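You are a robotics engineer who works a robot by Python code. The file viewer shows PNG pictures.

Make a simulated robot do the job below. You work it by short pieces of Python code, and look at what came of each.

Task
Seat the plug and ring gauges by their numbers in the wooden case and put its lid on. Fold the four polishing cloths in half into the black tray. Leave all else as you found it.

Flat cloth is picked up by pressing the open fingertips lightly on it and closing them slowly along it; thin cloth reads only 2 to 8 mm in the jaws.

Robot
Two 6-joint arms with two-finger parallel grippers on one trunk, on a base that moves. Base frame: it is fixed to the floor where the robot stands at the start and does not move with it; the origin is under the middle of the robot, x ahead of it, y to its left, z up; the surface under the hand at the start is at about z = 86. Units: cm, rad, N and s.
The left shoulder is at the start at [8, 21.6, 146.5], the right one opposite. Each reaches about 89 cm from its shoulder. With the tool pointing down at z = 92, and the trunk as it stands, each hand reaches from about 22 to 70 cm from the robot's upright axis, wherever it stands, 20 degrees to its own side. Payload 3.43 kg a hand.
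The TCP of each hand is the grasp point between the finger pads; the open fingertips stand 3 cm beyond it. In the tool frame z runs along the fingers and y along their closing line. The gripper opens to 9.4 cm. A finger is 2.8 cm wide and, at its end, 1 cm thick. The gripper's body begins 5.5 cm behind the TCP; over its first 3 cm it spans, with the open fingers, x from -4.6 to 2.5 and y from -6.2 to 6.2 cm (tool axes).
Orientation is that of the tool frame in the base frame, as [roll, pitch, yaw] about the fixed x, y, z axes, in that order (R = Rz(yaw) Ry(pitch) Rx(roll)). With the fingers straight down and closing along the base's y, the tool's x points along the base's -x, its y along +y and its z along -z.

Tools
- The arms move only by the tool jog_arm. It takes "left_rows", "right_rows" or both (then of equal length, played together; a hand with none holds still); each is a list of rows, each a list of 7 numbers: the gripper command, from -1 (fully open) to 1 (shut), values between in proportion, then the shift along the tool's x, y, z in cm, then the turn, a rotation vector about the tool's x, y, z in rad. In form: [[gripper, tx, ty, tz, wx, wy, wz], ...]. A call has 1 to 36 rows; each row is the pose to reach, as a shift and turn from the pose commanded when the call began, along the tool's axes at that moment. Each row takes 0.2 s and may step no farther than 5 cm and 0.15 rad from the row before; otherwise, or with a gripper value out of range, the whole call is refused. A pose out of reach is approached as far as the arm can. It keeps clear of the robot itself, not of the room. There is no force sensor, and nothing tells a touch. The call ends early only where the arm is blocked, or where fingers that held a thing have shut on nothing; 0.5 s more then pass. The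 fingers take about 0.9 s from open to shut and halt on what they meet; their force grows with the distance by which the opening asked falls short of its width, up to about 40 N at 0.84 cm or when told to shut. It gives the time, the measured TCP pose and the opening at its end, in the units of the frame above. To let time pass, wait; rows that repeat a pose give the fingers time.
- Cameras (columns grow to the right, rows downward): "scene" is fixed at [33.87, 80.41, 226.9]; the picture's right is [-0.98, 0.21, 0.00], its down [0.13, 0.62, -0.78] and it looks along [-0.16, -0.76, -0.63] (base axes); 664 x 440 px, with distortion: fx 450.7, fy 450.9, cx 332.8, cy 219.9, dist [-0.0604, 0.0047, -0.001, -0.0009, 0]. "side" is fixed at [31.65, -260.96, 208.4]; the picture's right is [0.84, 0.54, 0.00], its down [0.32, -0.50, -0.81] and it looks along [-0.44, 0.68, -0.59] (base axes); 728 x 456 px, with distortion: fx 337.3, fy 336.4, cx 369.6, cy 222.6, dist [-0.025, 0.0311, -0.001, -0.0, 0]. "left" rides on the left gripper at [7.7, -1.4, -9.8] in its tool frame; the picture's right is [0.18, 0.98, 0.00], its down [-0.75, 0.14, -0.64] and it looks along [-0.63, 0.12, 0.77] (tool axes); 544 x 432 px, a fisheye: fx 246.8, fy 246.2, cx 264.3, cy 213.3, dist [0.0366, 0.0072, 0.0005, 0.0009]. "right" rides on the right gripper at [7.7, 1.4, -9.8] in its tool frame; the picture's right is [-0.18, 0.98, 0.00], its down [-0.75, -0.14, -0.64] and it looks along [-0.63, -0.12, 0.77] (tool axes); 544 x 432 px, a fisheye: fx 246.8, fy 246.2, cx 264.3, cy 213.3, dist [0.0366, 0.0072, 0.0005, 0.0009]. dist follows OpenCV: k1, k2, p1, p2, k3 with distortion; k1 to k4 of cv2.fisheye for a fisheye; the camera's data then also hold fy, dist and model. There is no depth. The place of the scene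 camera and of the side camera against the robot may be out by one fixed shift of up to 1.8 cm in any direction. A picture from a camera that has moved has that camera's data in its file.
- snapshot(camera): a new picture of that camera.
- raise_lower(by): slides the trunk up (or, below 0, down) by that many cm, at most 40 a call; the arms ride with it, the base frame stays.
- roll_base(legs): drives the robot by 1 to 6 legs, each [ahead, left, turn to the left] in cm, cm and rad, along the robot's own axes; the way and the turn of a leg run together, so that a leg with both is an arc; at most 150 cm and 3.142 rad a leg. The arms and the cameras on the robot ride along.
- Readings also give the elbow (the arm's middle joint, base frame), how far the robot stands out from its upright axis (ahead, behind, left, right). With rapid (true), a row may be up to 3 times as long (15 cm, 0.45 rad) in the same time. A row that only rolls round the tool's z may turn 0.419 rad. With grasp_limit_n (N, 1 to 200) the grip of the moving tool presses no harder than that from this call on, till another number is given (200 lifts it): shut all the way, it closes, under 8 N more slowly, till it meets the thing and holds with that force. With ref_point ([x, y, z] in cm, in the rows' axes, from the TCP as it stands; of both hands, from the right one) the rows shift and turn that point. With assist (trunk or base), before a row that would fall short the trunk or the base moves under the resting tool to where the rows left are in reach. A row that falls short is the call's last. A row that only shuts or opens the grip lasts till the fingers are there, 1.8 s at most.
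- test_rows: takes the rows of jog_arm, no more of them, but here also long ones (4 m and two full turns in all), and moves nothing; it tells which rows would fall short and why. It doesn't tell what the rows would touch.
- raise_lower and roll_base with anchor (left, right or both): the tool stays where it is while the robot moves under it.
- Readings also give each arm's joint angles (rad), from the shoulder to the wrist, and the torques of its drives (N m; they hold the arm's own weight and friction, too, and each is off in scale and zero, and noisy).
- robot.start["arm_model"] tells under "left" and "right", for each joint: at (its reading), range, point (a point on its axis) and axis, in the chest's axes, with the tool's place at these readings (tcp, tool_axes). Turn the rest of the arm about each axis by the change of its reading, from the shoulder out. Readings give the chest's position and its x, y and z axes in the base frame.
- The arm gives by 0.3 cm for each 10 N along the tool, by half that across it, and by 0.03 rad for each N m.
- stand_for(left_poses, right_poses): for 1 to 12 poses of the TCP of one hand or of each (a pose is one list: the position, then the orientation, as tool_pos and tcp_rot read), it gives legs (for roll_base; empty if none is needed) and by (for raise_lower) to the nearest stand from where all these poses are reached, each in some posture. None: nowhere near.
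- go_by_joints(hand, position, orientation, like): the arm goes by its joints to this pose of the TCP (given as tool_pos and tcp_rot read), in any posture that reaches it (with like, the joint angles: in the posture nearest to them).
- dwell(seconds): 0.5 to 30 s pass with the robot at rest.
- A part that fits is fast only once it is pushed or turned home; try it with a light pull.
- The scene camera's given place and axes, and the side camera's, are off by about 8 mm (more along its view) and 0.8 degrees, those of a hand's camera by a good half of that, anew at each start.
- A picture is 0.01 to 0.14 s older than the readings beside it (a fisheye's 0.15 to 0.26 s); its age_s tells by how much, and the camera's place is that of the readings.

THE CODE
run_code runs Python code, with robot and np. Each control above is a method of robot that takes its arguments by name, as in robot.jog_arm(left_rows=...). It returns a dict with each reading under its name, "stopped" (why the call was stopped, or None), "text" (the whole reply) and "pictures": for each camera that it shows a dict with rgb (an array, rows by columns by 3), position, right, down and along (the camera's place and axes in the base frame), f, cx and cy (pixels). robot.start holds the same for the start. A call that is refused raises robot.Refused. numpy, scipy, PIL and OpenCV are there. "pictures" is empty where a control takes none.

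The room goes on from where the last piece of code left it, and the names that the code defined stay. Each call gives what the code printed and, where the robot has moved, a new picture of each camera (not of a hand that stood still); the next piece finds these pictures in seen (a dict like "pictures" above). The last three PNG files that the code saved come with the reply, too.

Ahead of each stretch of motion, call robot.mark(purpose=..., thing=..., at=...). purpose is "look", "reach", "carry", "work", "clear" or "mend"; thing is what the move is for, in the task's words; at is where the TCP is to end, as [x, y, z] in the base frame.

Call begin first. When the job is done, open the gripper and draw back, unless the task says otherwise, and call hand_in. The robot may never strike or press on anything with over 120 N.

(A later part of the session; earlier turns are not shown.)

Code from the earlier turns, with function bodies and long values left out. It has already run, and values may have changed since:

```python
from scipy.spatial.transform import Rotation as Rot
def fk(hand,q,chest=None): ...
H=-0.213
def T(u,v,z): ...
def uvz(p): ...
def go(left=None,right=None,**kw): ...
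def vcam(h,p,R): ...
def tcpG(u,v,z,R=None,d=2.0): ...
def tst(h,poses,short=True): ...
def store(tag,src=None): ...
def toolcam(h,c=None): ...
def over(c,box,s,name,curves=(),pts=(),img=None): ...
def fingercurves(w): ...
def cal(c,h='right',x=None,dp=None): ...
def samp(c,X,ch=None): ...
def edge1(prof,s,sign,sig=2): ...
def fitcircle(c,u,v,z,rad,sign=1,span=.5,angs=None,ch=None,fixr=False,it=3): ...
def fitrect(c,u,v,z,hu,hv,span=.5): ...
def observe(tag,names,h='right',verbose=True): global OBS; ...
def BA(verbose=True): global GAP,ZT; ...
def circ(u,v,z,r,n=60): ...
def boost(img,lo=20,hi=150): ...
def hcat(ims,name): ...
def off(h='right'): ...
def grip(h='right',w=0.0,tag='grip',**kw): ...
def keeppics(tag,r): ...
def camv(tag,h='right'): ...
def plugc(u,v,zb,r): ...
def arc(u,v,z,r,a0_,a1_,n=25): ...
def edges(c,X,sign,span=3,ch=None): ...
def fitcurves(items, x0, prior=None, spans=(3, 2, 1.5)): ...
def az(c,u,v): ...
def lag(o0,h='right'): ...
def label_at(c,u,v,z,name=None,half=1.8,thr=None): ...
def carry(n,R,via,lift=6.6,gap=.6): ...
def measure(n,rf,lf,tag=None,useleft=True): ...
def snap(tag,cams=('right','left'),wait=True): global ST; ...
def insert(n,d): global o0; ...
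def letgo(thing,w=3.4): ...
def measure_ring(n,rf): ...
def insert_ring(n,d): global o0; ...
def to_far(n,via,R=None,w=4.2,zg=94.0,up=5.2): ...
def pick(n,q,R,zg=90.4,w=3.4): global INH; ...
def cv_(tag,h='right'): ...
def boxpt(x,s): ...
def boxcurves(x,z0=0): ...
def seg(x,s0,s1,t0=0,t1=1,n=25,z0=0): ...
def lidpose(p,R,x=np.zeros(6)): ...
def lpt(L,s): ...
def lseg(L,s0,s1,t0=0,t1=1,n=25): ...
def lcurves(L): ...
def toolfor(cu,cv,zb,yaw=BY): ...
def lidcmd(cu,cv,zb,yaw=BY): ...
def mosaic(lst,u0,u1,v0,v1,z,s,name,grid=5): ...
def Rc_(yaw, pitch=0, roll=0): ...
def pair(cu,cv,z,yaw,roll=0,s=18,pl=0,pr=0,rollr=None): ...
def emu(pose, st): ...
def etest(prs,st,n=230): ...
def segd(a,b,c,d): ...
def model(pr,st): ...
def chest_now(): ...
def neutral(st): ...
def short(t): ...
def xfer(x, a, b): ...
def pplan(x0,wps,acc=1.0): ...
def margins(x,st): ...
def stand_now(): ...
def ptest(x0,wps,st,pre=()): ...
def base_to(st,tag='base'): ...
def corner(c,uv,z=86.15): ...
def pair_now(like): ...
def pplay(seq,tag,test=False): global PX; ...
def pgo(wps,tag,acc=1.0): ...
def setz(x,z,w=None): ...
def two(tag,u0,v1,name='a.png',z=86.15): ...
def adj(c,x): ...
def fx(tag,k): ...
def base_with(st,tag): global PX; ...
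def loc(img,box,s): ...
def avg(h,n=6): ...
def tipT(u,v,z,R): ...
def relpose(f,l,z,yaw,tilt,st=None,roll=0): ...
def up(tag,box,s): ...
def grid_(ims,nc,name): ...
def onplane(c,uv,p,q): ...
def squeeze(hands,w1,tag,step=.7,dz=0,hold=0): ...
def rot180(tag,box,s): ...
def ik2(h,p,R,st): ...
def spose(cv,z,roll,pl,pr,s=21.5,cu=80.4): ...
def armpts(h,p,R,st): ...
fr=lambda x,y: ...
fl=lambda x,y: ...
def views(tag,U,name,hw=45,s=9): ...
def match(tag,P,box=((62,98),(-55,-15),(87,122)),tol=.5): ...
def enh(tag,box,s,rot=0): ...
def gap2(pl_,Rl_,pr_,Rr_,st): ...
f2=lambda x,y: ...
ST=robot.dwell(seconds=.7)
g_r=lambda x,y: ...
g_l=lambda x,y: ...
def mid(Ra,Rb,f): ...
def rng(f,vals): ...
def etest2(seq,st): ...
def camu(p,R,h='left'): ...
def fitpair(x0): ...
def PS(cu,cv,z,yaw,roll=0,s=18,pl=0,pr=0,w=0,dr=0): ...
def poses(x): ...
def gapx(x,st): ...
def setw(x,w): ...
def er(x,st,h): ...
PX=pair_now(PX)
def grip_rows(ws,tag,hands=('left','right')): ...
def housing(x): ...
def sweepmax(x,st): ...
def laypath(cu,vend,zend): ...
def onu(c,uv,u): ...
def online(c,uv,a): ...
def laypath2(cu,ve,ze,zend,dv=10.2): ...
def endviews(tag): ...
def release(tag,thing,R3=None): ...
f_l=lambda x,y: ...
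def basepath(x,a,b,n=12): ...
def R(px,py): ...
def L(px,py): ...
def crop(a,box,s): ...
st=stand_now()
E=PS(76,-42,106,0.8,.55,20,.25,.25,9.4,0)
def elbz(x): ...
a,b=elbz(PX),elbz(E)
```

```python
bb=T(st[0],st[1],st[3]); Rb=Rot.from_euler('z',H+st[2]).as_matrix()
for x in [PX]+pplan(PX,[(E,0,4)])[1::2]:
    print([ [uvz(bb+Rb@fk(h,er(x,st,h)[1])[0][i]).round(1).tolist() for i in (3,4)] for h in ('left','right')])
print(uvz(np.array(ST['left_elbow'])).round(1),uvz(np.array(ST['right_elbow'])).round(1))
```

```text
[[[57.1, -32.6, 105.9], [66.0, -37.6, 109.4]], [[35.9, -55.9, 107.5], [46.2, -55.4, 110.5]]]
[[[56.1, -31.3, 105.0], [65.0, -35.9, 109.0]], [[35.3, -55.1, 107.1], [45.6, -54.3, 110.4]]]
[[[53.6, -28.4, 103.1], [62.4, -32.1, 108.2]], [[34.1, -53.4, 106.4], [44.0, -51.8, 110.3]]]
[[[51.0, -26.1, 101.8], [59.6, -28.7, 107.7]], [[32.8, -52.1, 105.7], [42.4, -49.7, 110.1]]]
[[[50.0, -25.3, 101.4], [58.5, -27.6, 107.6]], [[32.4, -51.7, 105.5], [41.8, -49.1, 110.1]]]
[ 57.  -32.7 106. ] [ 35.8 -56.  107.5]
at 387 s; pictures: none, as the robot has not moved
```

```python
robot.mark(purpose='clear',thing='black tray',at=list(map(float,poses(E)['right'][0])))
print(pgo([(E,0,4)],'end'))
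snap('end',('right','left','scene','side')); two('end',61,-45,'h3.png',z=89)
grid_([up('end_side',(505,200,665,290),6),up('end_right',(0,0,544,300),2)],1,'h2.png')
```

```text
end left at [ 81.4  -34.41 108.41] meas-cmd [ 0.04 -0.11 -0.07] rot [0.    0.005 0.   ] w 9.29 rows 8 t 388.9 zc 136.0
end right at [ 67.45 -48.68 108.47] meas-cmd [ 0.02 -0.04 -0.01] rot [0.001 0.    0.001] w 9.25 rows 8 t 388.9 zc 136.0
True
at 389 s; pictures: scene, right, left, side, h3.png, h2.png
```

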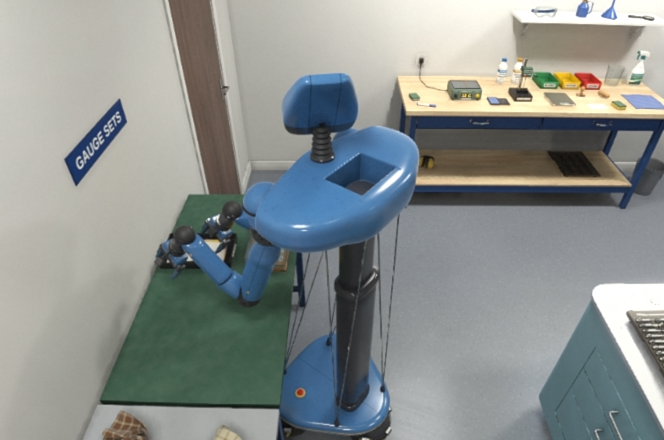

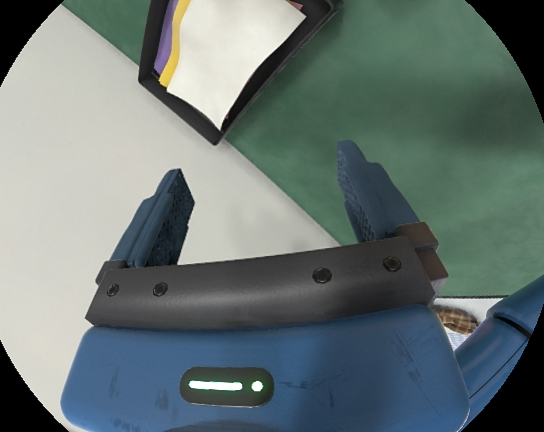

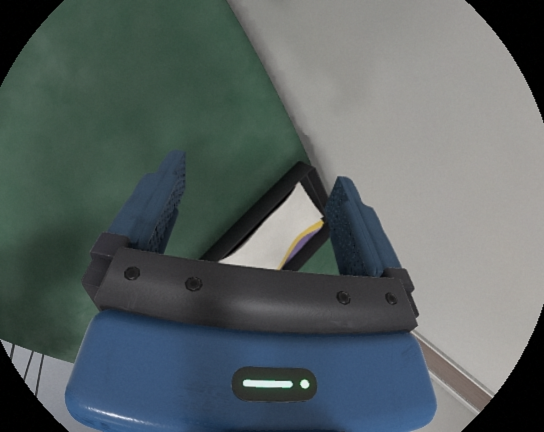

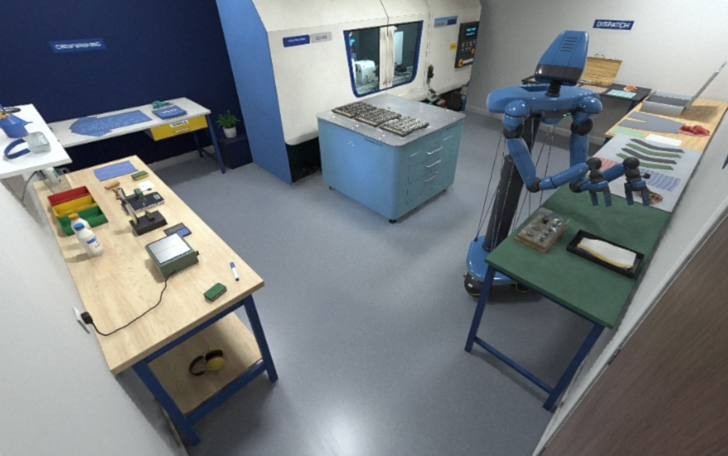

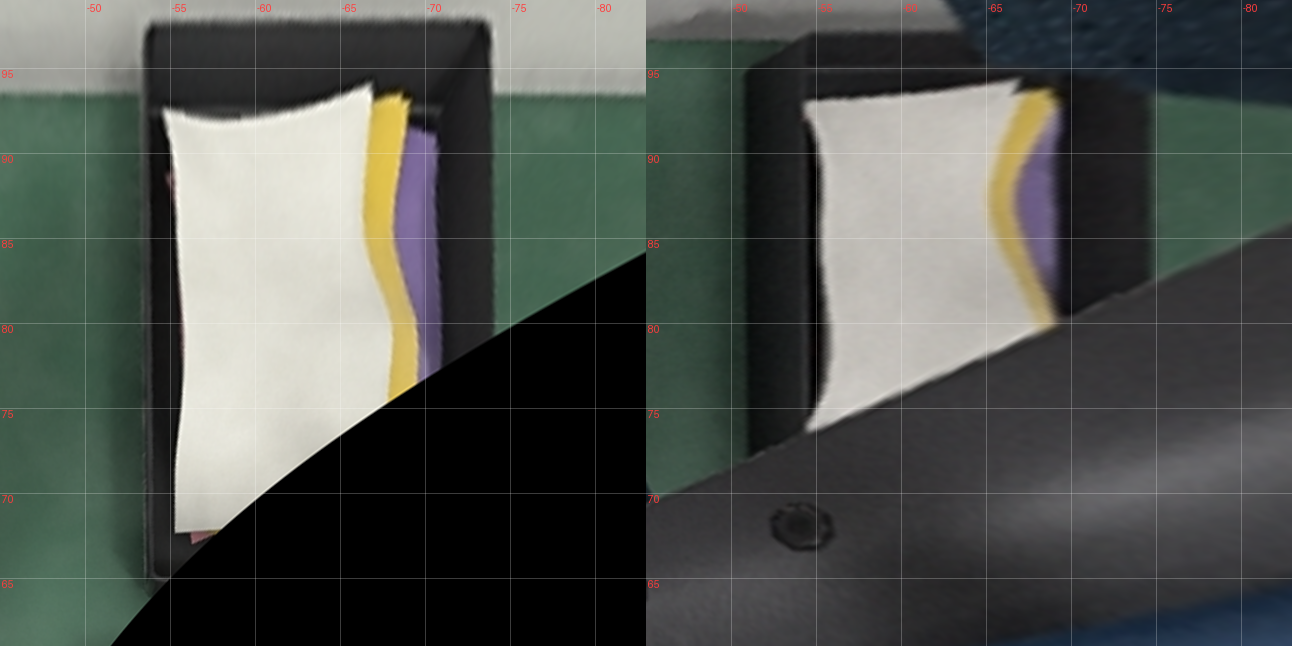

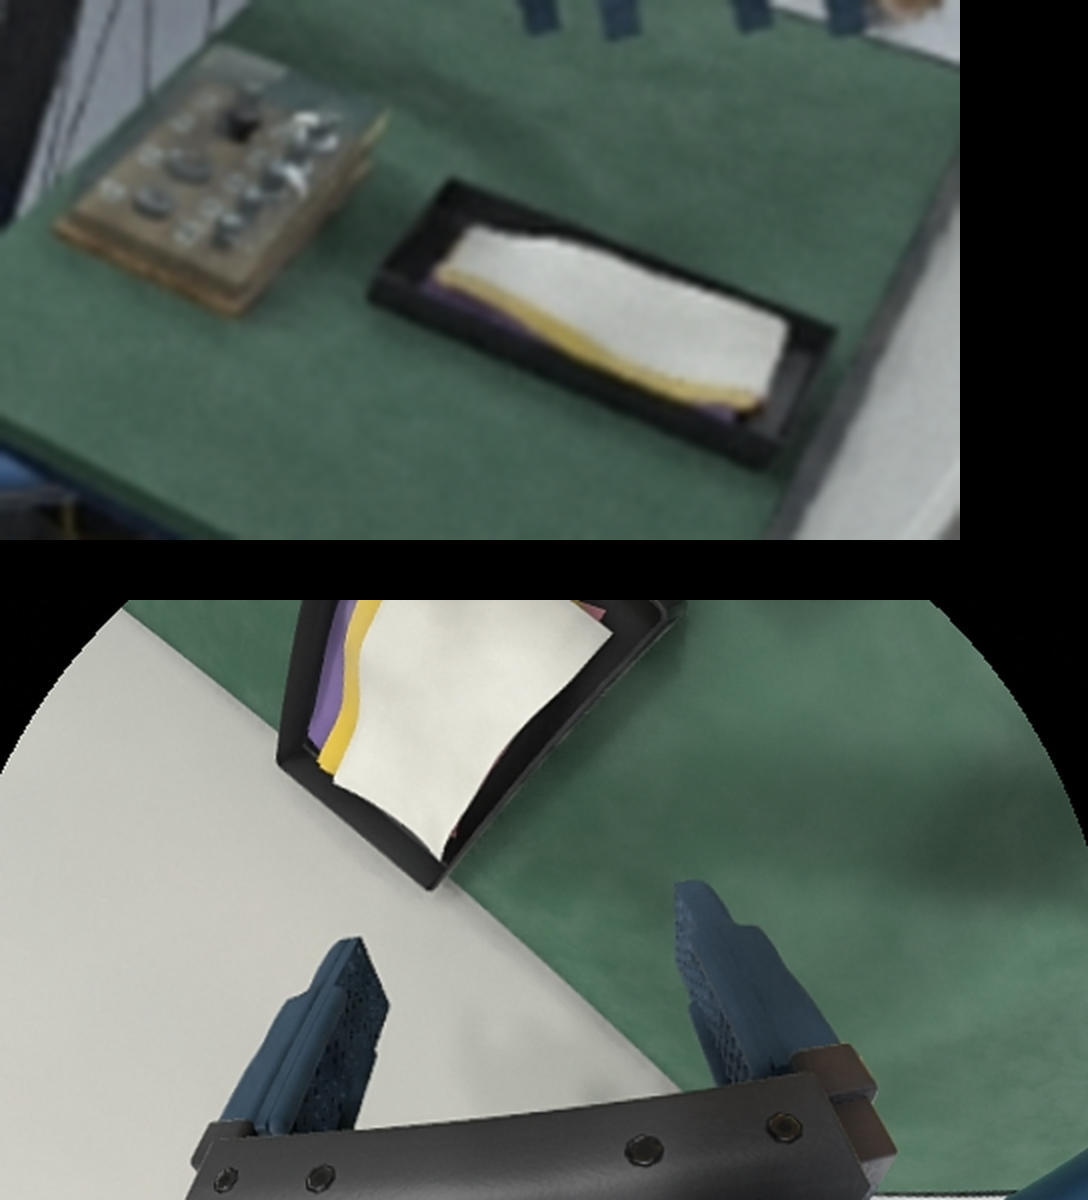

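Request:
hand_in()

```text
Handed in.
```

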